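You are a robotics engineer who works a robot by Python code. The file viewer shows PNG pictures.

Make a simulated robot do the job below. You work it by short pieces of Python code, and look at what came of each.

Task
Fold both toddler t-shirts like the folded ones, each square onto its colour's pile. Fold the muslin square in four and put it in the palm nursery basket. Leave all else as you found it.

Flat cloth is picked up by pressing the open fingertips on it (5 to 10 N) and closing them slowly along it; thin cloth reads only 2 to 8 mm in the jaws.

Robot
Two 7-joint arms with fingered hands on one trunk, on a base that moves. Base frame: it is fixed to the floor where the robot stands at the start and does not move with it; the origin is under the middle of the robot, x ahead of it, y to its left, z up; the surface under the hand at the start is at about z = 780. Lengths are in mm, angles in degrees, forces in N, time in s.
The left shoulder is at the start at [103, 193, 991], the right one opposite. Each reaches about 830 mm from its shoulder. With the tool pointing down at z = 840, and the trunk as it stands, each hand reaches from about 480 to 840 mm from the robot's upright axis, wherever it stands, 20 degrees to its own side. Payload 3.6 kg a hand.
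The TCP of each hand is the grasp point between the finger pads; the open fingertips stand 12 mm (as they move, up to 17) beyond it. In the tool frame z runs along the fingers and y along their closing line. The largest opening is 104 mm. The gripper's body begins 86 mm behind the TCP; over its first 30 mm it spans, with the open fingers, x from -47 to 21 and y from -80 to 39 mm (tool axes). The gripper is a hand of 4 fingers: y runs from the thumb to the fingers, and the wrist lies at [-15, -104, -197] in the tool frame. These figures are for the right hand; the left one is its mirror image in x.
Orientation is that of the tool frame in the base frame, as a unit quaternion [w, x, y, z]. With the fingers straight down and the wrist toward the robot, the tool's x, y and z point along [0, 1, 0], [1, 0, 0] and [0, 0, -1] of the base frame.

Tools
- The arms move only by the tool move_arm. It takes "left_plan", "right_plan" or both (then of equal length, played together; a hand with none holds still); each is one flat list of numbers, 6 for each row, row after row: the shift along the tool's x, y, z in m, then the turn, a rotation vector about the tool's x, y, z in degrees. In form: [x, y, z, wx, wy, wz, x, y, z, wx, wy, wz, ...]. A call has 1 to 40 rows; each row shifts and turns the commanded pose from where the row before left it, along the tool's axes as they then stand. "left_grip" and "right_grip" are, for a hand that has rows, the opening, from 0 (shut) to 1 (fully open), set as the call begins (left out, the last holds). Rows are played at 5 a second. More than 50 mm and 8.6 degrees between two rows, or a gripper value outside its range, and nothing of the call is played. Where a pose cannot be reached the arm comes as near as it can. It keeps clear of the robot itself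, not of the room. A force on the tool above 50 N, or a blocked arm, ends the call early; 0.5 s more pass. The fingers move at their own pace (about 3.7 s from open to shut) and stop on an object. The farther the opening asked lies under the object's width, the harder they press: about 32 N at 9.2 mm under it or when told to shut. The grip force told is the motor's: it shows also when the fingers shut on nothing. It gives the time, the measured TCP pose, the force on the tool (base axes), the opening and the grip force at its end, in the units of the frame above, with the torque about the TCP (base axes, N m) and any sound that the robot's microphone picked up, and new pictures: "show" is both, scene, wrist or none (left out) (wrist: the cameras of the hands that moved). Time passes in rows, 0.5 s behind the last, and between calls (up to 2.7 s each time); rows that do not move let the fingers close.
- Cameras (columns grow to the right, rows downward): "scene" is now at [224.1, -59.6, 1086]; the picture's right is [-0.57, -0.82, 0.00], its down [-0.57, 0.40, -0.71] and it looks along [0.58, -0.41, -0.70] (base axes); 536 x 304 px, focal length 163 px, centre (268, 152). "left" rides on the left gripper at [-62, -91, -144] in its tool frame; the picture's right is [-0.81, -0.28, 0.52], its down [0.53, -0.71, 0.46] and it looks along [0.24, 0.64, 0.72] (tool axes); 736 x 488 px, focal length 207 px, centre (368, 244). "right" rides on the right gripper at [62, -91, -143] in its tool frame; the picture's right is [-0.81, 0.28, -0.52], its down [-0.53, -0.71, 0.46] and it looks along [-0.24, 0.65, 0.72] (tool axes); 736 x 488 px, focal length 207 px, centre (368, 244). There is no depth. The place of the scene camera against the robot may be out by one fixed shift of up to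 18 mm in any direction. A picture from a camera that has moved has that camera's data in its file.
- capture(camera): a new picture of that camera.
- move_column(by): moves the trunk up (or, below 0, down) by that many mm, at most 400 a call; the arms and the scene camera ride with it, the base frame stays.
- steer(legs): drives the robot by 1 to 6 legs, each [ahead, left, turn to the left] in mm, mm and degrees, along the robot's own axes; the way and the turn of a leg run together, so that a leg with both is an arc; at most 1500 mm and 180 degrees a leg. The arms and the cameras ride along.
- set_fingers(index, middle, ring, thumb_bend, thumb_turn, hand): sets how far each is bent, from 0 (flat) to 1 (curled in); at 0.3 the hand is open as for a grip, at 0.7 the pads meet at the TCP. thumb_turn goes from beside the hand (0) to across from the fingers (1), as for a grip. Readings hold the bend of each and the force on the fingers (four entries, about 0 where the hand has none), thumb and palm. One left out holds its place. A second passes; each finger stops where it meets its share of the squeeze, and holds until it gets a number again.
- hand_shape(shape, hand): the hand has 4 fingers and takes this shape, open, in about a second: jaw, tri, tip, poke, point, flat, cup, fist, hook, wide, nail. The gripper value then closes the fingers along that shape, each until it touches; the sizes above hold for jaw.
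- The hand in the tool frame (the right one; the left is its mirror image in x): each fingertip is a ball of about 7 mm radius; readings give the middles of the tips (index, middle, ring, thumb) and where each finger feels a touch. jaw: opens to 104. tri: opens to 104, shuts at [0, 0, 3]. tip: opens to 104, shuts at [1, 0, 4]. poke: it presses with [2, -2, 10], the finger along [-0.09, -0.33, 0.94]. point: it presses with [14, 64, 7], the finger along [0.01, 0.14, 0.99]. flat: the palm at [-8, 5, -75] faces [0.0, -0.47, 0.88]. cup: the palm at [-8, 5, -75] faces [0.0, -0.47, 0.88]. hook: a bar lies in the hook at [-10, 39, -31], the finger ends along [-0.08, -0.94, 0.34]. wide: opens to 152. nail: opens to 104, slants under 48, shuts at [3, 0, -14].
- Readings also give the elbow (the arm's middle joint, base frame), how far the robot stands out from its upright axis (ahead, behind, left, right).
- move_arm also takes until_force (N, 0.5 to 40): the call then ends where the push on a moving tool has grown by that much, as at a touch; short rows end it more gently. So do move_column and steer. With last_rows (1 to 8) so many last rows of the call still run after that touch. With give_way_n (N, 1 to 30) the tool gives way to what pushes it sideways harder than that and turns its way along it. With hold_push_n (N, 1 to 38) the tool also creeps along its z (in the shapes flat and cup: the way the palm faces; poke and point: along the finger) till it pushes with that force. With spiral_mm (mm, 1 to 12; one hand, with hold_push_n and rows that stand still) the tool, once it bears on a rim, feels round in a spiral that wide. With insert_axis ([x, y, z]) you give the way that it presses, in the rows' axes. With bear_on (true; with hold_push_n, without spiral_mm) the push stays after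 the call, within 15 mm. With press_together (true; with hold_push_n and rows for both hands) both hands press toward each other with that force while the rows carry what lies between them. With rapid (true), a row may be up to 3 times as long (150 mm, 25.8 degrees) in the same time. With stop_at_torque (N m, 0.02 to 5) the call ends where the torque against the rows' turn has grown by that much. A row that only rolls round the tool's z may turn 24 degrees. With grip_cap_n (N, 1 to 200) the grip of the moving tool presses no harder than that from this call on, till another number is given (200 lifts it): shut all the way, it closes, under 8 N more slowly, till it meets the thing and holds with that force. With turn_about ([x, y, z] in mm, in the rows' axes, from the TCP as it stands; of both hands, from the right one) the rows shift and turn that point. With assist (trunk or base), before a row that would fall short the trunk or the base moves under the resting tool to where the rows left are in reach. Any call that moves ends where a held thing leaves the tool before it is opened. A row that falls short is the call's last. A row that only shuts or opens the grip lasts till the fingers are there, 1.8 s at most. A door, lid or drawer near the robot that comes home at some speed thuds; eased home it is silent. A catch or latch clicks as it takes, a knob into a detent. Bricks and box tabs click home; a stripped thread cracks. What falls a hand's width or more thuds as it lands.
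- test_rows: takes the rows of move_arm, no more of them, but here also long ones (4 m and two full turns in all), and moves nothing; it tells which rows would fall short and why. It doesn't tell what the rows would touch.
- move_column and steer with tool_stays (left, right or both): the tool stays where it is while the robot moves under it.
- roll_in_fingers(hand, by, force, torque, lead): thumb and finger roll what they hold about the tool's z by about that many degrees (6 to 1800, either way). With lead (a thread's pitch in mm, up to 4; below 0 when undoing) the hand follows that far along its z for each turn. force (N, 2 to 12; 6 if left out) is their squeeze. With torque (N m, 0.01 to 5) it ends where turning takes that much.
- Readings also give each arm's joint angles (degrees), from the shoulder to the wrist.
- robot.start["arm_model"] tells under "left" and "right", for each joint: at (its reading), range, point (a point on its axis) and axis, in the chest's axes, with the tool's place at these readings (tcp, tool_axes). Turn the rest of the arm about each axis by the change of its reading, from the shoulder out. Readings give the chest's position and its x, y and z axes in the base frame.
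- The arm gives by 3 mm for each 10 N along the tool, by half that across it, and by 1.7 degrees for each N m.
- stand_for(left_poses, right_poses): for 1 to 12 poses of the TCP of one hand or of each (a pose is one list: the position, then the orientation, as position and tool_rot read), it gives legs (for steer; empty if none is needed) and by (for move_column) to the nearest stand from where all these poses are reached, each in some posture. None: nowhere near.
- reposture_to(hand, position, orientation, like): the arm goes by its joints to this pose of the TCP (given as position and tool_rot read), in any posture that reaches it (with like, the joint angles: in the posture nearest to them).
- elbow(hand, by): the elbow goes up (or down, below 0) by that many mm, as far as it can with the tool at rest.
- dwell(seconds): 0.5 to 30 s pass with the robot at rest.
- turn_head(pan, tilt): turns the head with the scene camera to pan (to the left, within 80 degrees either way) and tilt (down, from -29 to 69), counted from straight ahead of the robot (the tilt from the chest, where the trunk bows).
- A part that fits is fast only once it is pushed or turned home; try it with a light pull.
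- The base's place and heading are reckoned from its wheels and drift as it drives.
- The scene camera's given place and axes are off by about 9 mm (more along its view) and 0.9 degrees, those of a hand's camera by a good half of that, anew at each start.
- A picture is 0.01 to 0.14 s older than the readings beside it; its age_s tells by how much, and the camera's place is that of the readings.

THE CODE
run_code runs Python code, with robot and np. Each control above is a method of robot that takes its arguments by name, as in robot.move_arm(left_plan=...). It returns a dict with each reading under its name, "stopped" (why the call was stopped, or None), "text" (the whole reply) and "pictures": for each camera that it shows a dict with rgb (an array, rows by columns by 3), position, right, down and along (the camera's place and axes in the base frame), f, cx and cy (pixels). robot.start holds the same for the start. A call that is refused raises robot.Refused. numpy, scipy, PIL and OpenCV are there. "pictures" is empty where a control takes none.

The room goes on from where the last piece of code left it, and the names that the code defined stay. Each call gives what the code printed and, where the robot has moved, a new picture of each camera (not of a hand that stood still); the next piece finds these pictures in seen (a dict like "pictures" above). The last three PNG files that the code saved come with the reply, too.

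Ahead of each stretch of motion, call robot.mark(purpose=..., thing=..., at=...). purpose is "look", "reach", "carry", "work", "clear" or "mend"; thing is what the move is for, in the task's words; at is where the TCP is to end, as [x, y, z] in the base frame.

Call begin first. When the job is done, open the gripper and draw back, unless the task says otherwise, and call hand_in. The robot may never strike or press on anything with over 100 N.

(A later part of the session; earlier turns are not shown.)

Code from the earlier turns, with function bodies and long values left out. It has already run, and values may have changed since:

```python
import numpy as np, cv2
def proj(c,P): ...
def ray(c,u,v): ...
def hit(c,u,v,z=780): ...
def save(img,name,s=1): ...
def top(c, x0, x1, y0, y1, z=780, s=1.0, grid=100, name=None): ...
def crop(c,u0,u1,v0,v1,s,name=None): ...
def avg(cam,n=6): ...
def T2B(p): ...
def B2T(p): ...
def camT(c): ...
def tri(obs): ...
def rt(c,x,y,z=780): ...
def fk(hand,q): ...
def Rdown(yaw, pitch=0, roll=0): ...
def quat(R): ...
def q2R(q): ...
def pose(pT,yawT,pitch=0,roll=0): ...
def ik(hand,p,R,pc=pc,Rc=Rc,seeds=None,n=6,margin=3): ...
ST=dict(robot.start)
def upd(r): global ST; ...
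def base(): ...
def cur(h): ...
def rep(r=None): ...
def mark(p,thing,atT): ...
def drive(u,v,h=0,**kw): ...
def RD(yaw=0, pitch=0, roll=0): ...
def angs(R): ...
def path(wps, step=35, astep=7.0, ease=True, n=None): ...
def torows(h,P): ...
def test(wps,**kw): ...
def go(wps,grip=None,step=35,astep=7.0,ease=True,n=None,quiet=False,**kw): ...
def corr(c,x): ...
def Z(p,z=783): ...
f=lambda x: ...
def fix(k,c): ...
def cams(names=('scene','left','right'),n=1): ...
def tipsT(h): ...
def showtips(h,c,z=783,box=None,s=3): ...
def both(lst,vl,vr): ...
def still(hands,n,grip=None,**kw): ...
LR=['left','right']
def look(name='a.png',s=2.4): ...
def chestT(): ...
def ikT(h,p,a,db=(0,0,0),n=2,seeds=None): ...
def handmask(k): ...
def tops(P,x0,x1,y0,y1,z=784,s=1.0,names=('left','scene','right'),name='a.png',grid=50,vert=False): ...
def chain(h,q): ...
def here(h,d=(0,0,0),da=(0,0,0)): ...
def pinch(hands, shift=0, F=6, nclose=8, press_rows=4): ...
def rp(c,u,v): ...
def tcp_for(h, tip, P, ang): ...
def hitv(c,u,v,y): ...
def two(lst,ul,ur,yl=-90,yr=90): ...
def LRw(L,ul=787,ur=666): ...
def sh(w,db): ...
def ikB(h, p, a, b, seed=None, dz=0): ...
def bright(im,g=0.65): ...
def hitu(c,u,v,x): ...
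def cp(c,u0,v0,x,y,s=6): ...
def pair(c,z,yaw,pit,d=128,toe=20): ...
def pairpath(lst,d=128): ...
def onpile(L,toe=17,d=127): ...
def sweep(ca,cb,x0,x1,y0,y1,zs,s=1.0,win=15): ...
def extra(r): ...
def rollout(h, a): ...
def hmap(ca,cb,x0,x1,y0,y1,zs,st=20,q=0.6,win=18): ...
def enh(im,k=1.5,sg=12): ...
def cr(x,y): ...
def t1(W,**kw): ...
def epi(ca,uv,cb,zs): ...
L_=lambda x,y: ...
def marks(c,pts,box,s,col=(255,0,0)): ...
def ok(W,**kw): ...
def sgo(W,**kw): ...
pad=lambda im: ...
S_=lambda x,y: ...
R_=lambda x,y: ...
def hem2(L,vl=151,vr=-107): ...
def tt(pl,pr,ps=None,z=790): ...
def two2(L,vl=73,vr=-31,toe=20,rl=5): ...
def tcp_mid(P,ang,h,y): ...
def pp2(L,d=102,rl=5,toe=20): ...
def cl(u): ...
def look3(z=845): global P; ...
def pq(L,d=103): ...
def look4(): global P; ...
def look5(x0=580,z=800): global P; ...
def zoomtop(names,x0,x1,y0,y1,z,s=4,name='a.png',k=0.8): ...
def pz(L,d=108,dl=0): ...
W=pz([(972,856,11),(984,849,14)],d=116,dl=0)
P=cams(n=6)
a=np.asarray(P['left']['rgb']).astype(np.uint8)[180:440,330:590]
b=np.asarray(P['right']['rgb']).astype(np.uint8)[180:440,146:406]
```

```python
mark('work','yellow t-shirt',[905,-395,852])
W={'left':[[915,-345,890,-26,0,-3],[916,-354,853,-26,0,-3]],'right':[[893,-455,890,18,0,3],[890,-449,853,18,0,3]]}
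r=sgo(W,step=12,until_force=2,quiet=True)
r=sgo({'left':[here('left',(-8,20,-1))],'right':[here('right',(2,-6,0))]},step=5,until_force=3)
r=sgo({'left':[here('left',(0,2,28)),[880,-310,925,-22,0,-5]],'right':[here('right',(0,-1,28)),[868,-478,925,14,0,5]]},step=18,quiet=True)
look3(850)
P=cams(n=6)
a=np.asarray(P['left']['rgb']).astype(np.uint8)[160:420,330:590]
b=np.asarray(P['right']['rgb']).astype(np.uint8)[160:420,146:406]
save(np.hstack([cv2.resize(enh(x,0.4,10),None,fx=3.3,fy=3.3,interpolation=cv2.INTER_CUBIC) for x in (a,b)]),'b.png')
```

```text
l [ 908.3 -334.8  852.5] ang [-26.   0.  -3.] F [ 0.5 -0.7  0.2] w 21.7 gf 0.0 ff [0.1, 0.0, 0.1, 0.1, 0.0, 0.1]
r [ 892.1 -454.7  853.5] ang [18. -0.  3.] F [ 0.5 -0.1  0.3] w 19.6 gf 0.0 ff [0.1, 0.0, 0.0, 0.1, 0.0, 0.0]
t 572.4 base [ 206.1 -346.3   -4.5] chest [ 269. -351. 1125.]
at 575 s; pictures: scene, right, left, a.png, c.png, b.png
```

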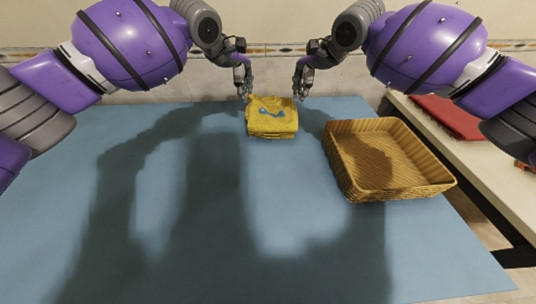

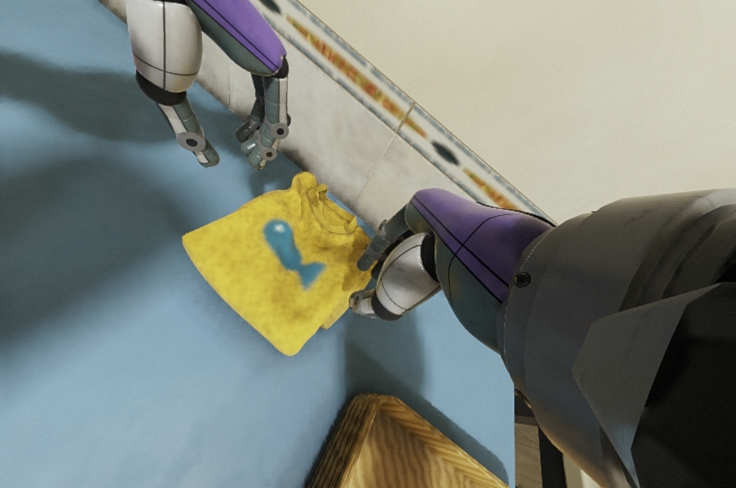

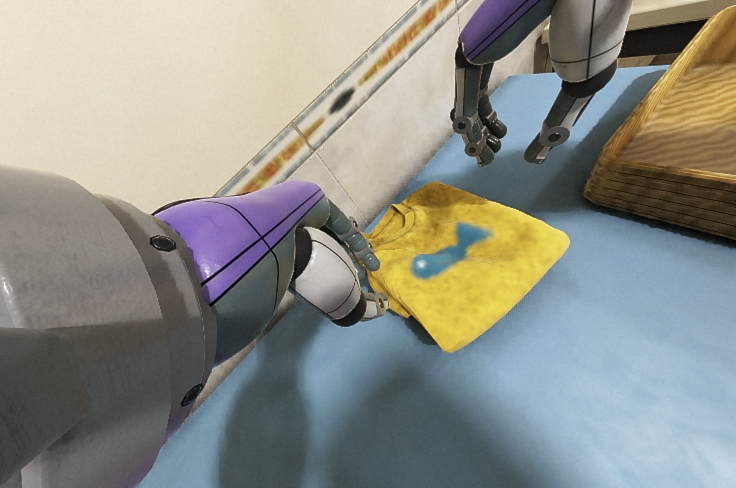

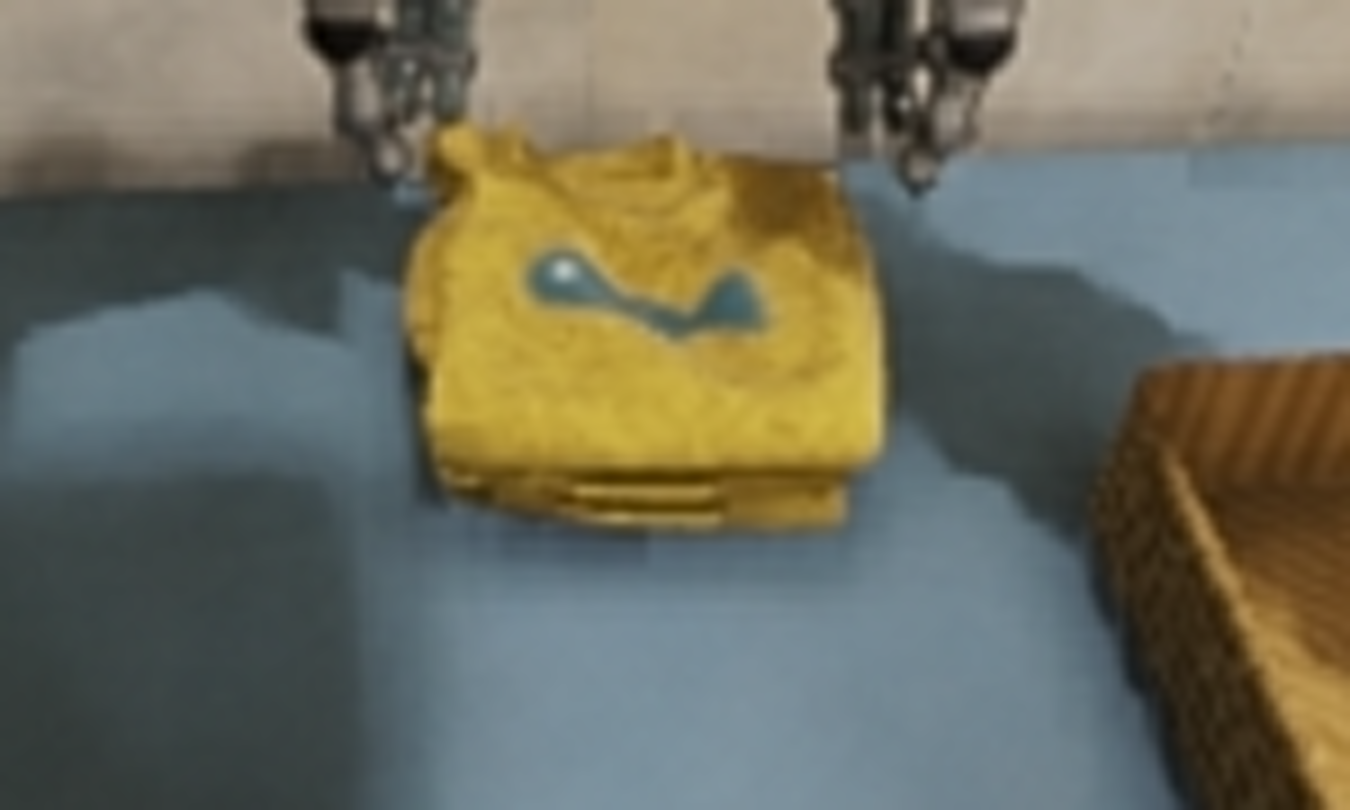

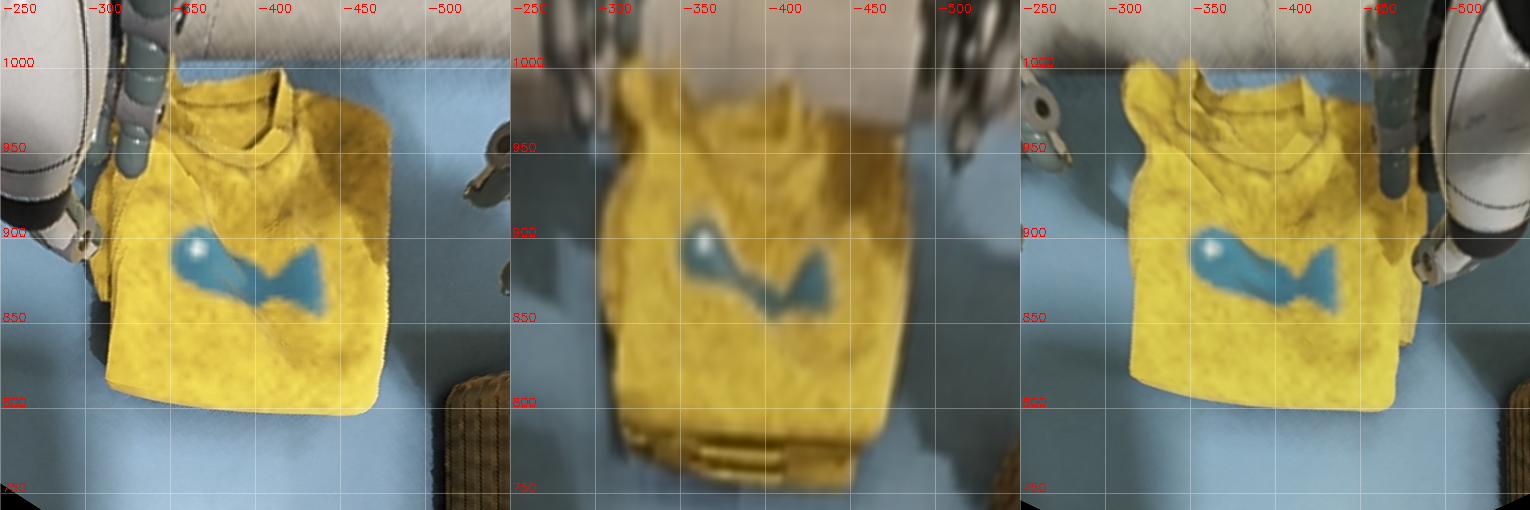

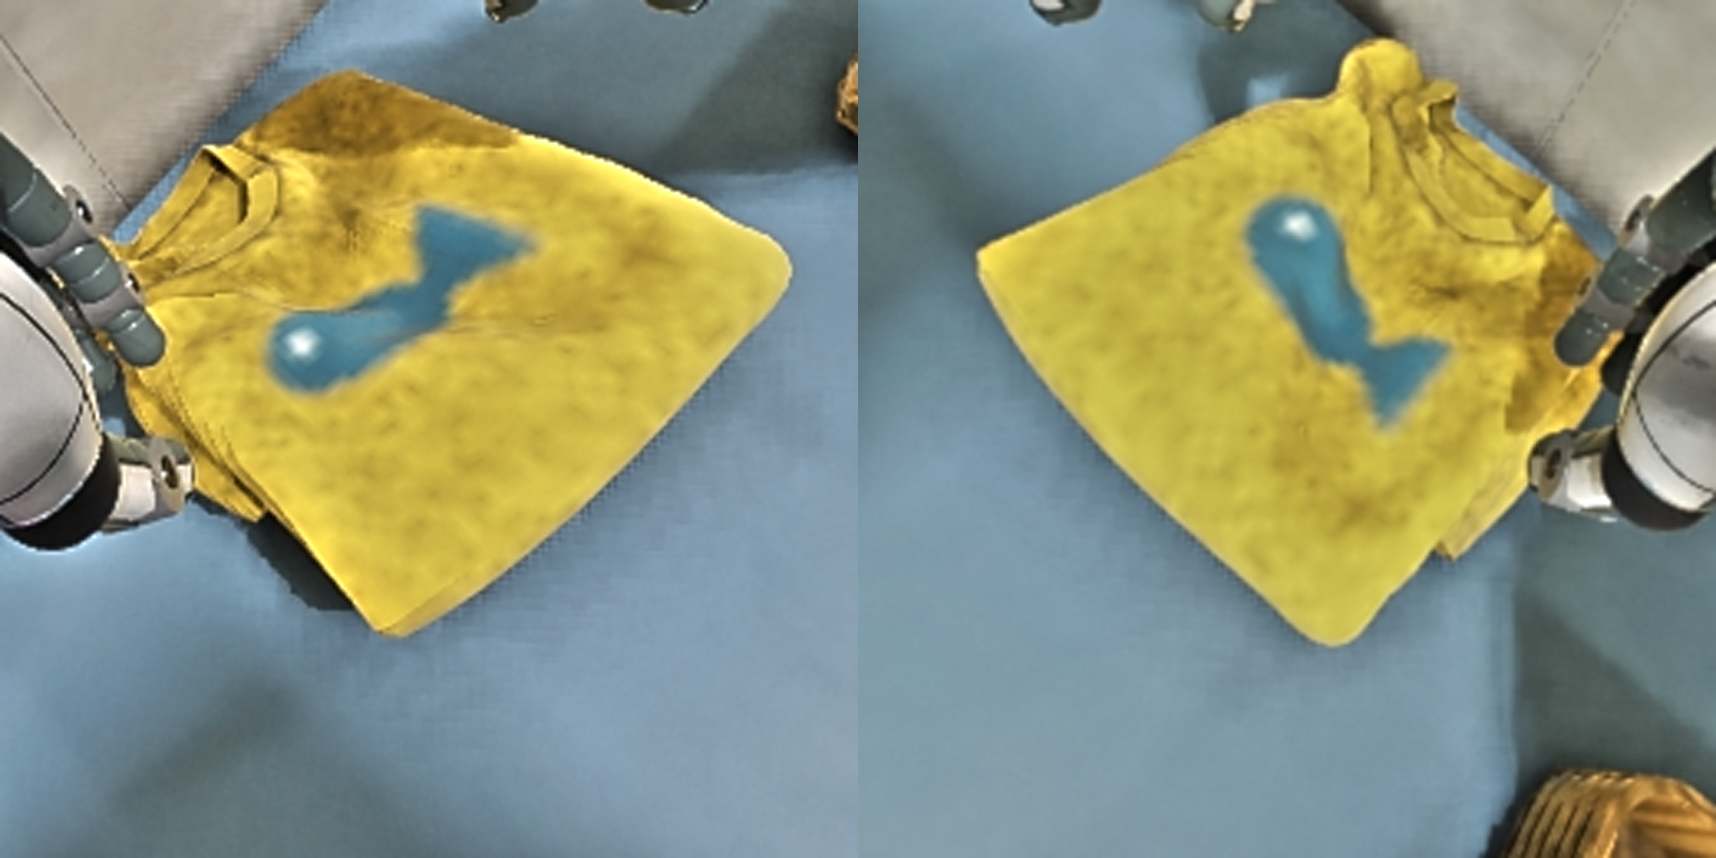

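```python
aL=(-5,0,-3);aR=(-3,0,3)
mark('work','yellow t-shirt',[900,-395,838])
W={'left':[[895,-285,890,-10,0,-3],[902,-283,838,*aL]],'right':[[885,-505,890,2,0,3],[890,-511,839,*aR]]}
r=sgo(W,step=16,grip=0.45,until_force=2.5,quiet=True)
r=sgo({'left':[here('left',(-2,-24,0))],'right':[here('right',(2,28,0))]},step=6,until_force=1.5)
print(tipsT('left').round(),tipsT('right').round())
r=sgo({'left':[here('left',(0,10,6)),here('left',(0,14,45)),[850,-300,925,-22,0,-5]],'right':[here('right',(0,-10,6)),here('right',(0,-14,45)),[838,-485,925,14,0,5]]},step=18,quiet=True)
look3(845)
```

```text
l [ 899.7 -307.1  837.7] ang [-5. -0. -3.] F [ 0.3 -0.3  0.2] w 46.2 gf 0.0 ff [0.0, 0.0, 0.1, 0.1, 0.0, 0.0]
r [ 891.9 -482.7  838.7] ang [-3. -0.  3.] F [-0.1 -0.4  0.1] w 44.5 gf 0.1 ff [0.1, 0.0, 0.0, 0.1, 0.1, 0.0]
t 581.0 base [ 206.1 -346.2   -4.5] chest [ 269. -351. 1126.]
[[ 929. -316.  834.]
 [ 931. -298.  834.]
 [ 933. -283.  836.]
 [ 868. -305.  835.]] [[ 924. -477.  836.]
 [ 921. -495.  834.]
 [ 921. -512.  837.]
 [ 861. -481.  836.]]
at 583 s; pictures: scene, right, left, a.png, b.png, c.png
```

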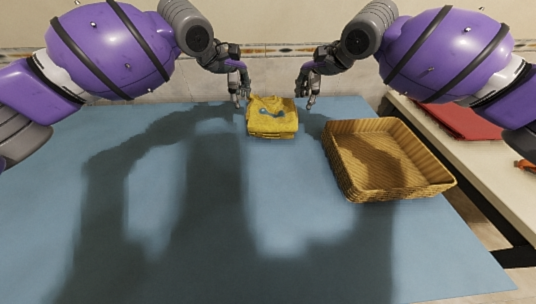

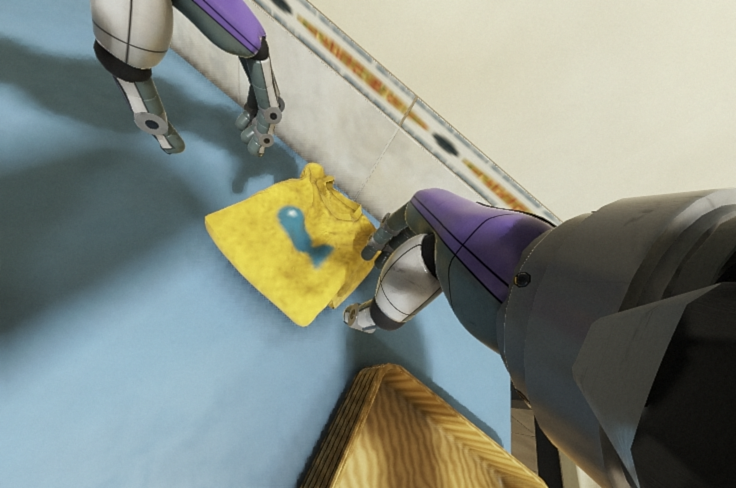

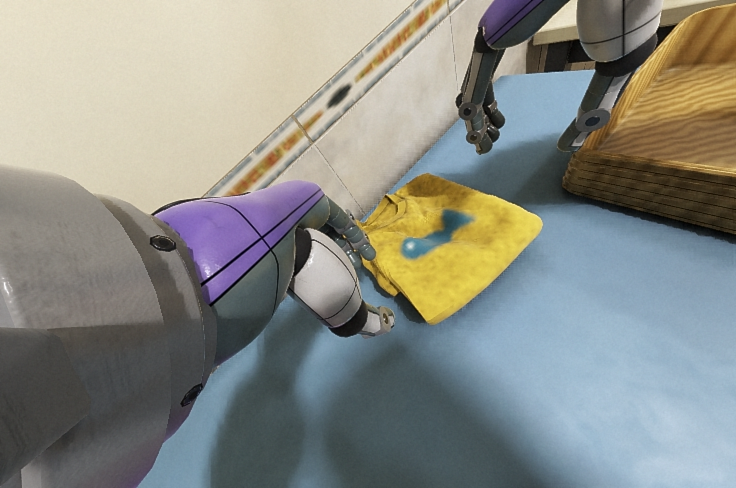

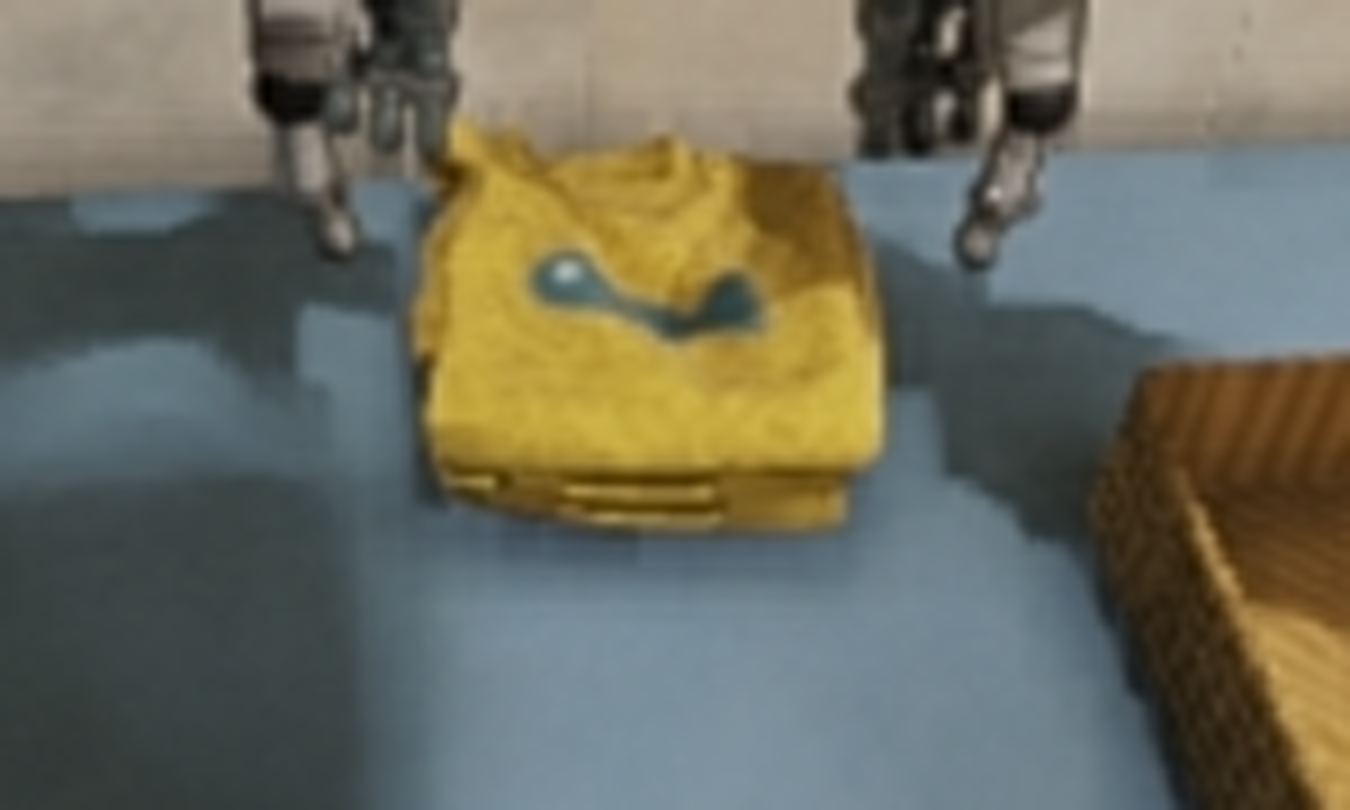

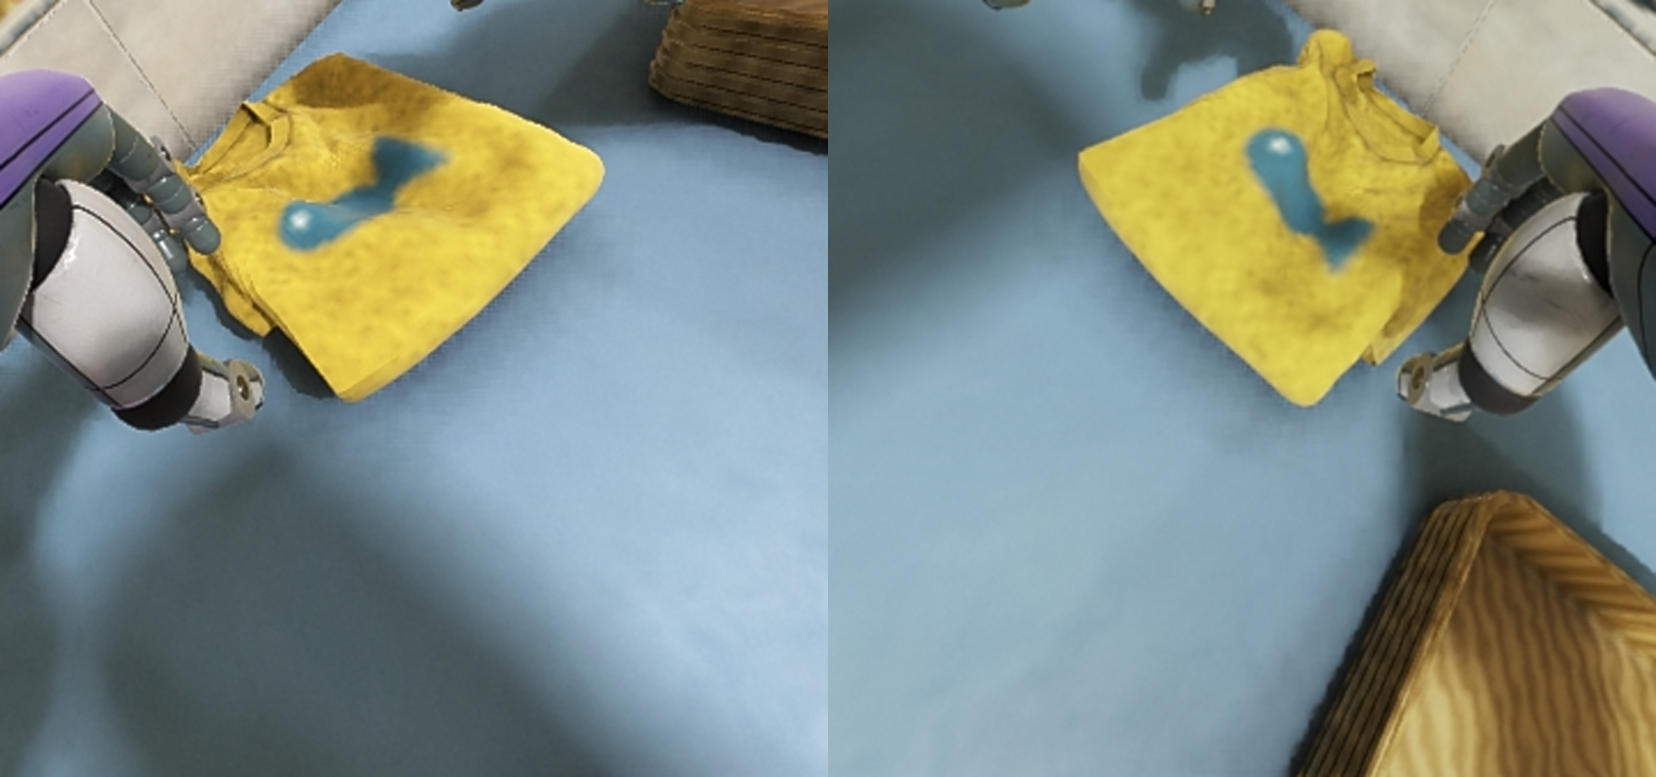

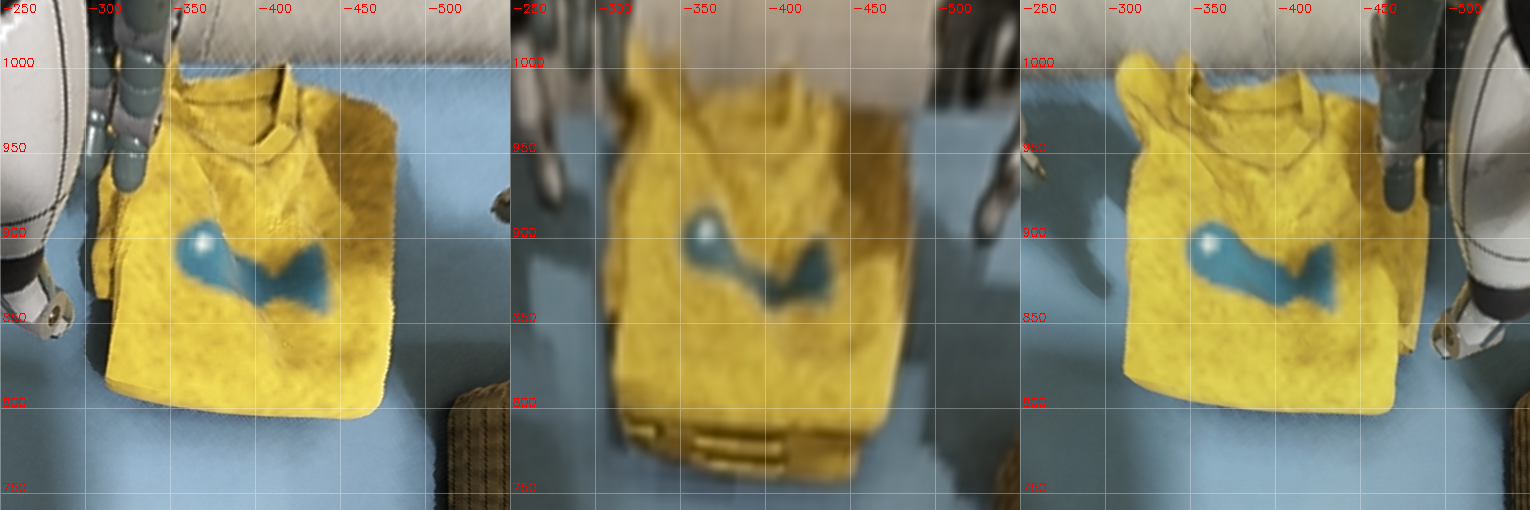

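```python
mark('reach','muslin square',[705,410,925])
r=drive(50,320,0)
P=cams(n=6)
crop(P['scene'],110,300,110,240,7,'a.png');
tops(P,340,720,330,720,z=800,s=1.5,names=('scene','left','right'),name='c.png')
print(ST['left_elbow'],B2T(ST['left_elbow']))
```

```text
l [682.3 410.6 925. ] ang [-16.   0.  -5.] F [ 0.4 -0.5  0. ] w 46.2 gf 0.1 ff [0.0, 0.1, 0.1, 0.0, 0.0, 0.0]
r [688.5 225.7 924.8] ang [19.  0.  5.] F [ 0.2 -0.6  0.2] w 44.6 gf 0.0 ff [0.0, 0.0, 0.1, 0.0, 0.0, 0.0]
t 589.3 base [ 49.5 301.2   1.1] chest [ 109.  303. 1126.]
[699.0, 318.0, 1073.0] [ 382.08028009  666.13786829 1073.        ]
at 589 s; pictures: scene, right, left, a.png, c.png
```

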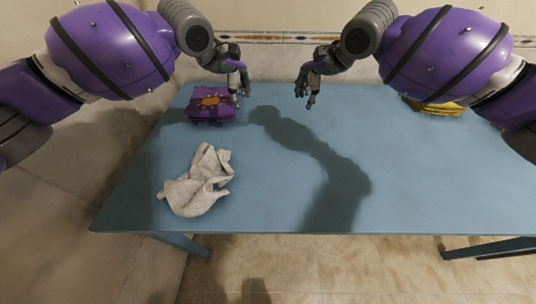

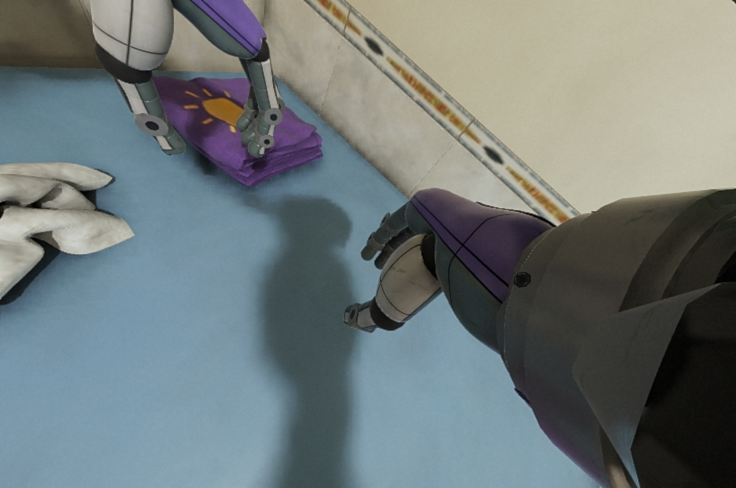

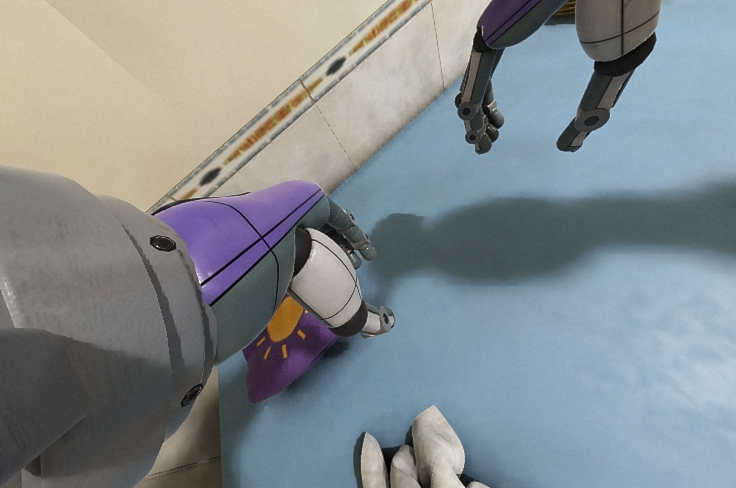

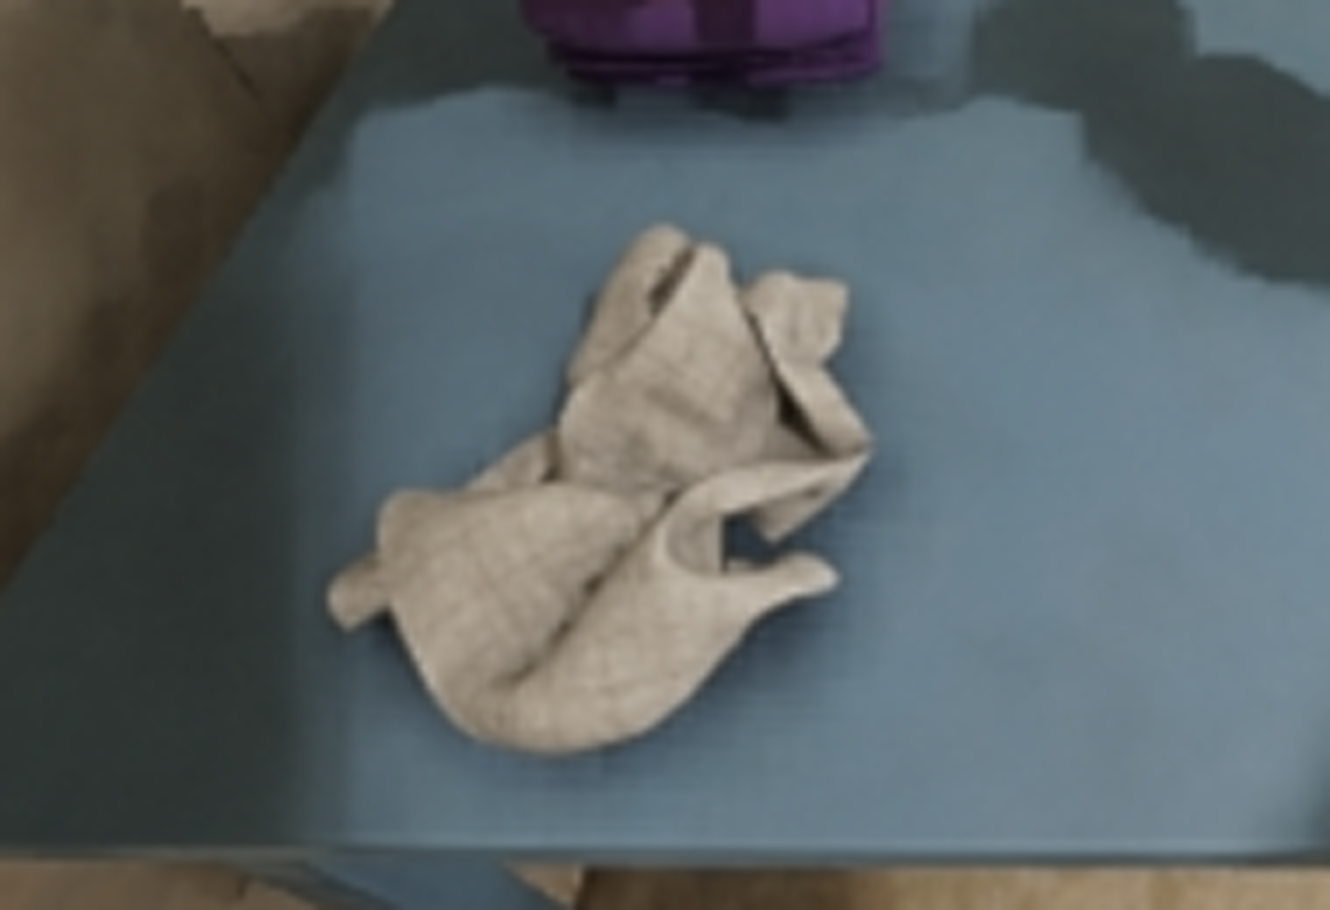

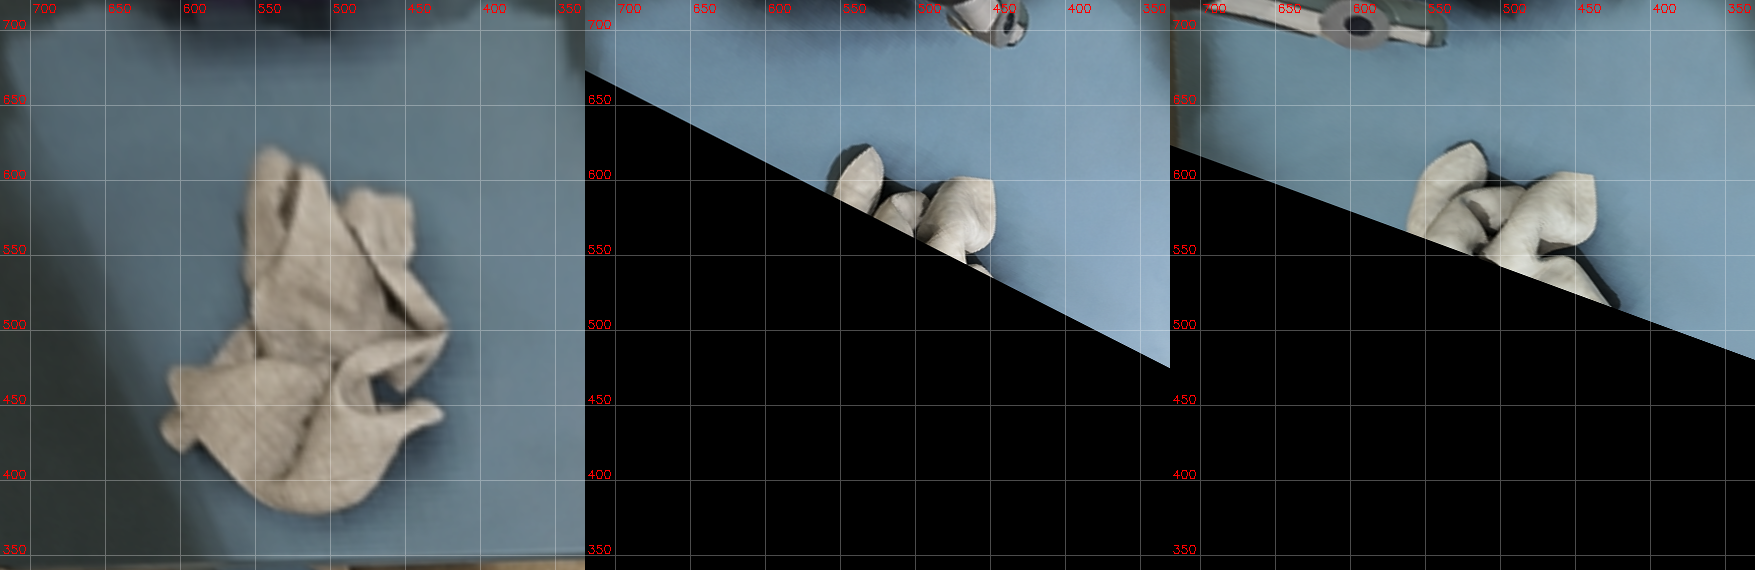

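```python
b=base();q0=ST['left_joints'] if 'left_joints' in ST else None
print([k for k in ST if k.startswith('left')])
for p,a in [((560,500,930),(0,-10,0)),((560,500,930),(-15,-10,0)),((520,520,930),(10,-15,0)),((580,460,800),(0,0,0)),((580,460,800),(-40,0,0)),((450,600,800),(0,-10,0)),((450,600,800),(30,-10,0))]:
    print(p,a,ikB('left',p,a,b,seed=ST['left_joint_angles'] if 'left_joint_angles' in ST else None))
```

```text
['left_position', 'left_tool_rot', 'left_contact_force', 'left_moment', 'left_gripper_width', 'left_finger_force', 'left_shape', 'left_bend', 'left_finger forces', 'left_fingertips', 'left_joint angles', 'left_elbow', "left joints allow a turn about the tool's z of", 'left_mean force', 'left hand out of reach, approached as far as the arm can']
(560, 500, 930) (0, -10, 0) (0, array([111.,  55., -72., 115.,  66., -86.,  57.]), array([ 317.,  740., 1087.]))
(560, 500, 930) (-15, -10, 0) (1, array([ 99.,  54., -56., 114.,  67., -87.,  37.]), array([ 312.,  737., 1052.]))
(520, 520, 930) (10, -15, 0) (1, array([116.,  60., -77., 121.,  71., -90.,  68.]), array([ 297.,  756., 1105.]))
(580, 460, 800) (0, 0, 0) (7, array([ 77.,  46., -57., 114.,  32., -77.,  56.]), array([296., 707., 963.]))
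(580, 460, 800) (-40, 0, 0) (7, array([ 76.,  48., -51., 104.,  63., -61.,   1.]), array([288., 717., 969.]))
(450, 600, 800) (0, -10, 0) (14, array([ 62.,  79., -47., 127.,  56., -64.,  47.]), array([ 173.,  800., 1059.]))
(450, 600, 800) (30, -10, 0) (0, array([ 71.,  76., -58., 133.,  43., -83.,  87.]), array([ 193.,  794., 1049.]))
at 589 s; pictures: none, as the robot has not moved
```

```python
mark('reach','muslin square',[520,420,915])
r=sgo({'right':[[600,300,925,40,-3,3],[520,420,915,62,-5,3]],'left':[here('left',(10,0,30)),here('left',(15,0,60))]},grip={'right':0.27,'left':0.27})
P=cams(n=6)
a=np.asarray(P['right']['rgb']).astype(np.uint8)[110:440,130:460]
save(cv2.resize(enh(a,0.8,12),None,fx=3.3,fy=3.3,interpolation=cv2.INTER_CUBIC),'b.png')
zoomtop(('scene','right'),360,650,390,650,800,s=3)
```

```text
l [697.2 411.3 984.5] ang [-16.   0.  -5.] F [ 0.5 -0.5 -0.2] w 28.5 gf 0.0 ff [0.1, 0.0, 0.0, 0.0, 0.0, 0.0]
r [519.8 421.  914.6] ang [62. -5.  3.] F [ 0.1 -0.2  0.1] w 27.4 gf 0.1 ff [0.1, 0.1, 0.1, 0.1, 0.0, 0.0]
t 591.7 base [ 49.5 301.4   1.1] chest [ 109.  304. 1127.]
at 592 s; pictures: scene, right, left, b.png, a.png
```

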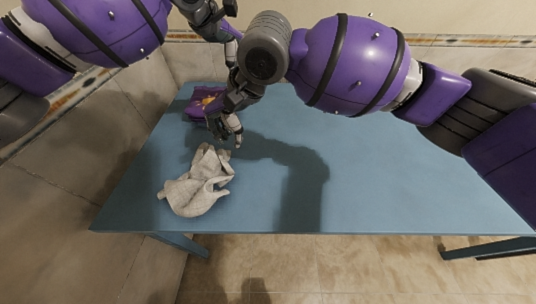

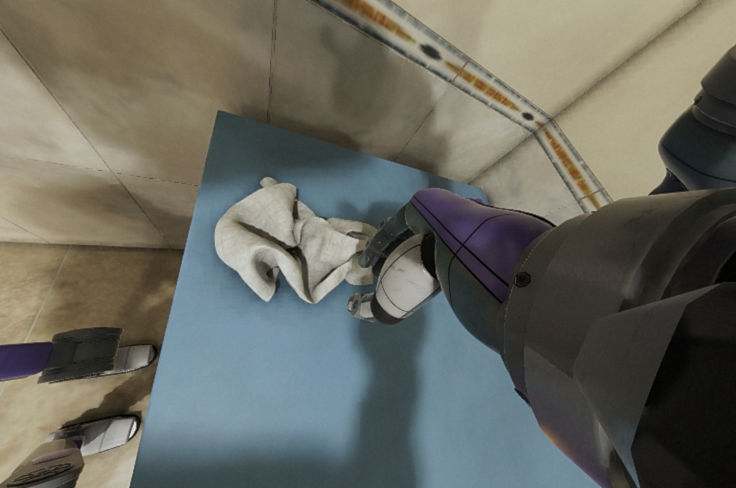

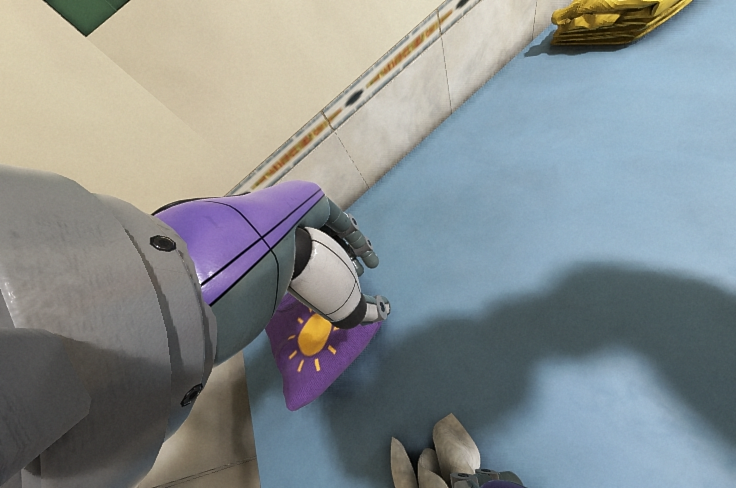

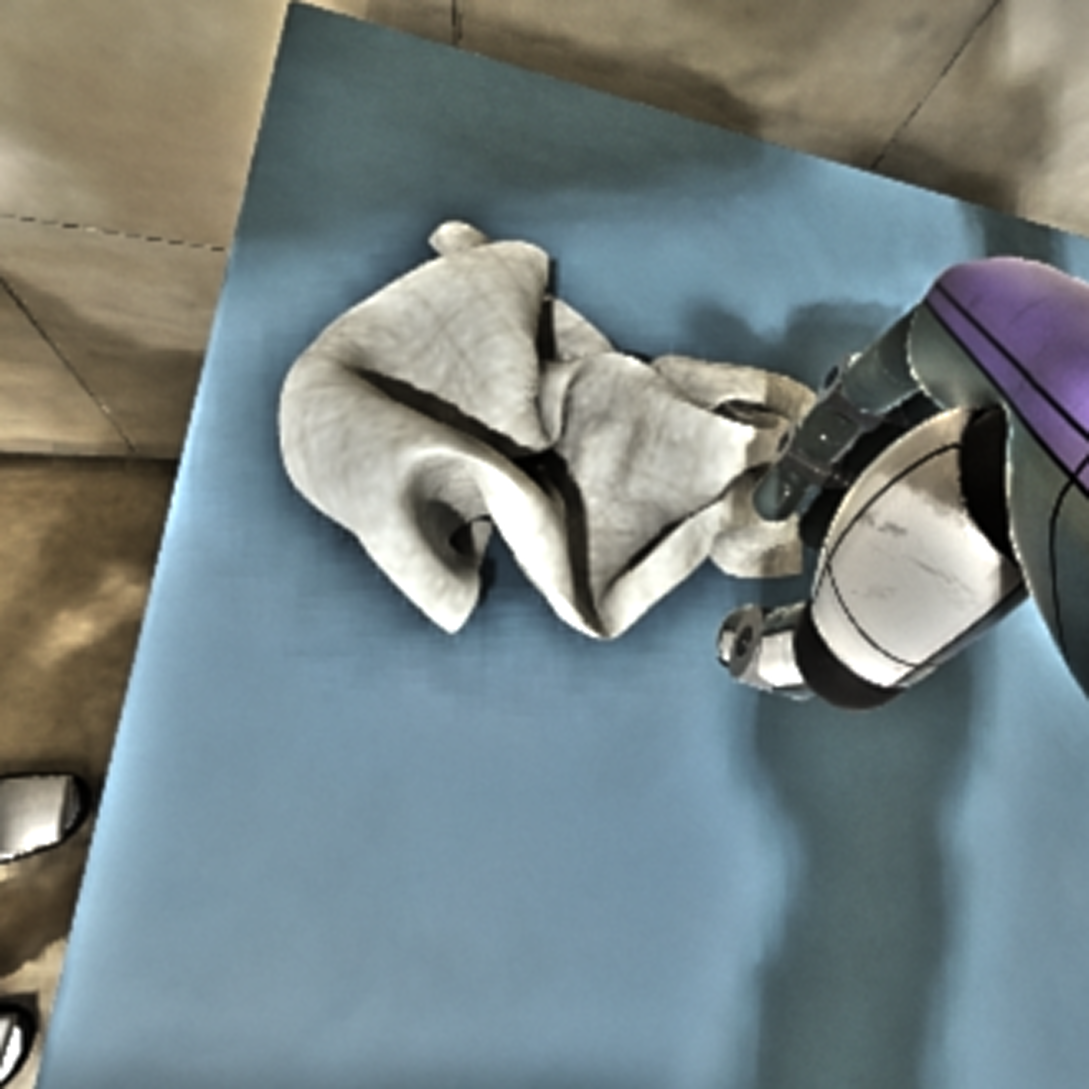

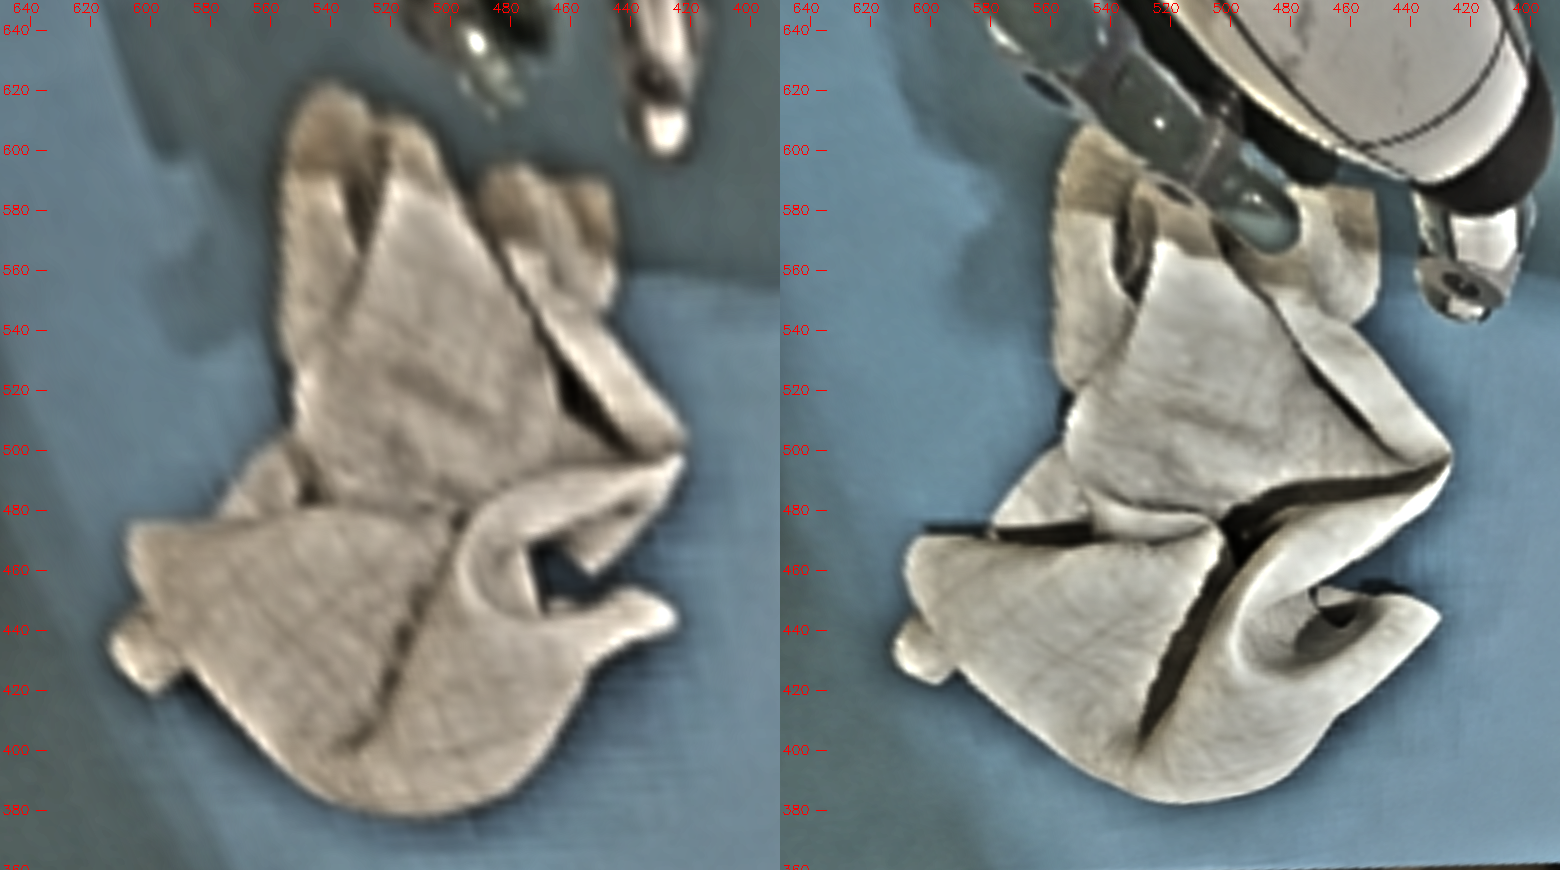

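```python
ims=[];O={}
for k in ('scene','right','left'):
    uv,d=proj(P[k],np.array([[580,460,800.]]));u0,v0=(uv[0]-(np.array([15,15]) if k=='scene' else np.array([30,40]))).astype(int)
    n=30 if k=='scene' else 60;s=18 if k=='scene' else 9
    v0=min(v0,np.asarray(P[k]['rgb']).shape[0]-n)
    O[k]=(u0,v0,s);ims.append(crop(P[k],u0,u0+n,v0,v0+n,s))
save(np.hstack(ims),'a.png');print(O)
```

```text
{'scene': (np.int64(211), np.int64(136), 18), 'right': (np.int64(338), np.int64(238), 9), 'left': (np.int64(429), np.int64(399), 9)}
at 592 s; pictures: a.png
```

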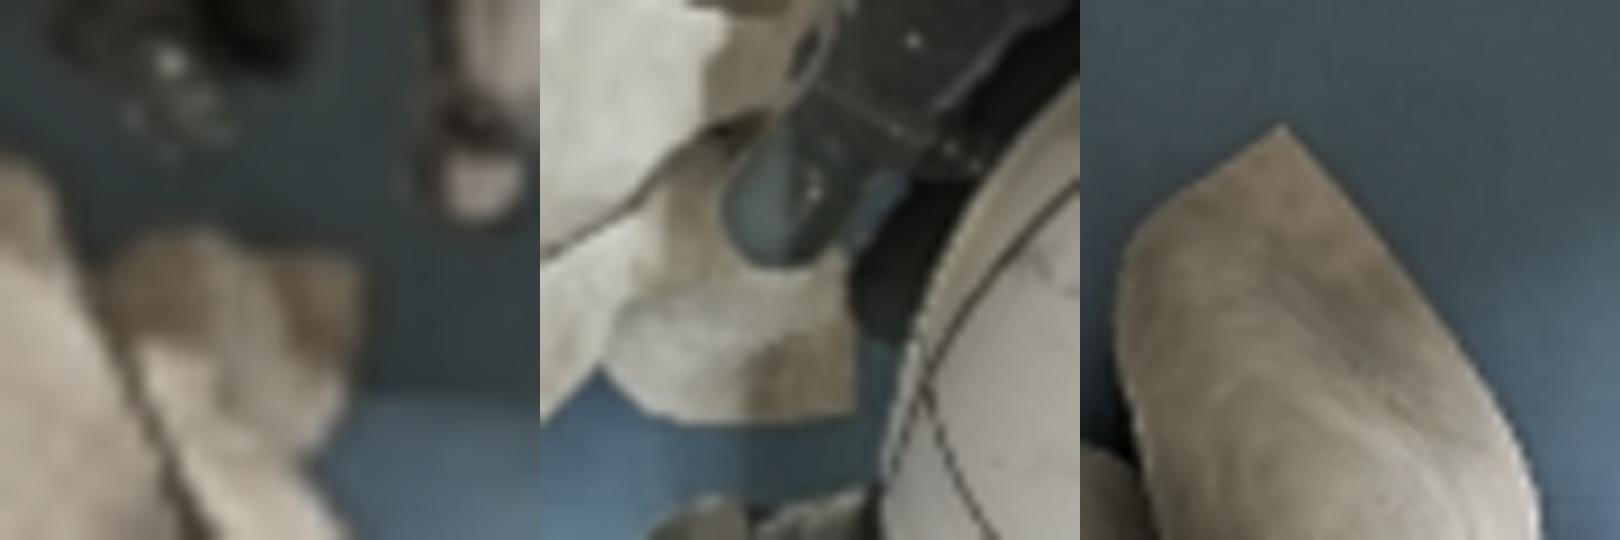

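```python
A=tri([cp(P['scene'],211,136,362,258,18),cp(P['right'],338,238,857-540,413,9),cp(P['left'],429,399,1285-1080,123,9)]);print(A)
print(tri([cp(P['right'],338,238,857-540,413,9),cp(P['left'],429,399,1285-1080,123,9)]))
print(tri([cp(P['scene'],211,136,362,258,18),cp(P['left'],429,399,1285-1080,123,9)]))
# far fold of the corner piece
print(tri([cp(P['scene'],211,136,190,232,18),cp(P['left'],429,399,1135-1080,230,9)]))
hmap(P['scene'],P['right'],380,620,410,620,np.arange(778,880,2),st=14,win=20,q=0.5)
```

```text
(array([601.2, 454.1, 781.9]), array([3.1, 4.6, 1.7]))
(array([602. , 456.6, 774.1]), array([2.5, 2.5]))
(array([602.2, 452. , 784.4]), array([0.2, 0.2]))
(array([604.1, 480.4, 788.2]), array([2.8, 2.8]))
      610  596  582  568  554  540  526  512  498  484  470  456  442  428  414
 610  812  814  782  788    .    .    .    .    .    .    .    .    .    .    .
 596  812  818  788  800  806    .    .    .    .    .    .    .    .    .    .
 582  804  798  804  804  816  828    .    .    .    .    .    .    .    .  828
 568  864  810  798  808  820  834  844  854  860  866    .    .    .    .  830
 554  778  780  802  808  824  832  842  846    .    .    .    .    .    .    .
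 540  794  784  796  808  820  832  844  852  854  866  876    .    .    .  826
 526  824  786  798  810  820  828  840  850  852  866  876  878    .    .    .
 512  848  792  802  806  818  820  822  834  850  864  868  860  836  840  838
 498  846  848  800  808  814  822  826  822  826  824    .  824  828  840  844
 484  846  850  856  808  878    .  796    .    .    .  816  822  782  786  788
 470  810  854  814  808    .    .  828  830    .  826    .  826  824    .  790
 456  808  810  814    .    .    .  828  830  814  826  832    .    .    .    .
 442  804  808  810    .  824  826  802  808  812    .    .    .  806    .  778
 428  798  800  804  804  808  788  794  806  814    .    .  810  810  860  778
 414  796  800  804  800  796  798  794  798  810  786  790  798  810  808  800
 400  792  798  800  796  792  798  800  802  790  788  786  788    .    .  798
 386  780  826  792  792  788  790  798  792  790  788  786  786  804    .  834
at 592 s; pictures: none, as the robot has not moved
```

```python
for p,a in [((745,520,1000),(0,5,0)),((760,500,1010),(-10,10,0))]:
    print(p,a,ikB('left',p,a,base(),seed=ST['left_joint angles']))
aR=(98,0,2)
W={'left':[[725,470,995,-10,3,-3],[750,505,1005,-6,8,-2],[752,508,1005,-6,8,-2]],'right':[[545,430,910,74,-4,3],[582,458,880,92,-1,2],[591,470,835,*aR]]}
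print(ok(W))
```

```text
(745, 520, 1000) (0, 5, 0) (0, array([117.,  38., -69.,  77.,  58., -72.,  36.]), array([ 382.,  672., 1106.]))
(760, 500, 1010) (-10, 10, 0) (3, array([115.,  38., -65.,  76.,  59., -65.,  26.]), array([ 382.,  671., 1097.]))
True
at 592 s; pictures: scene
```

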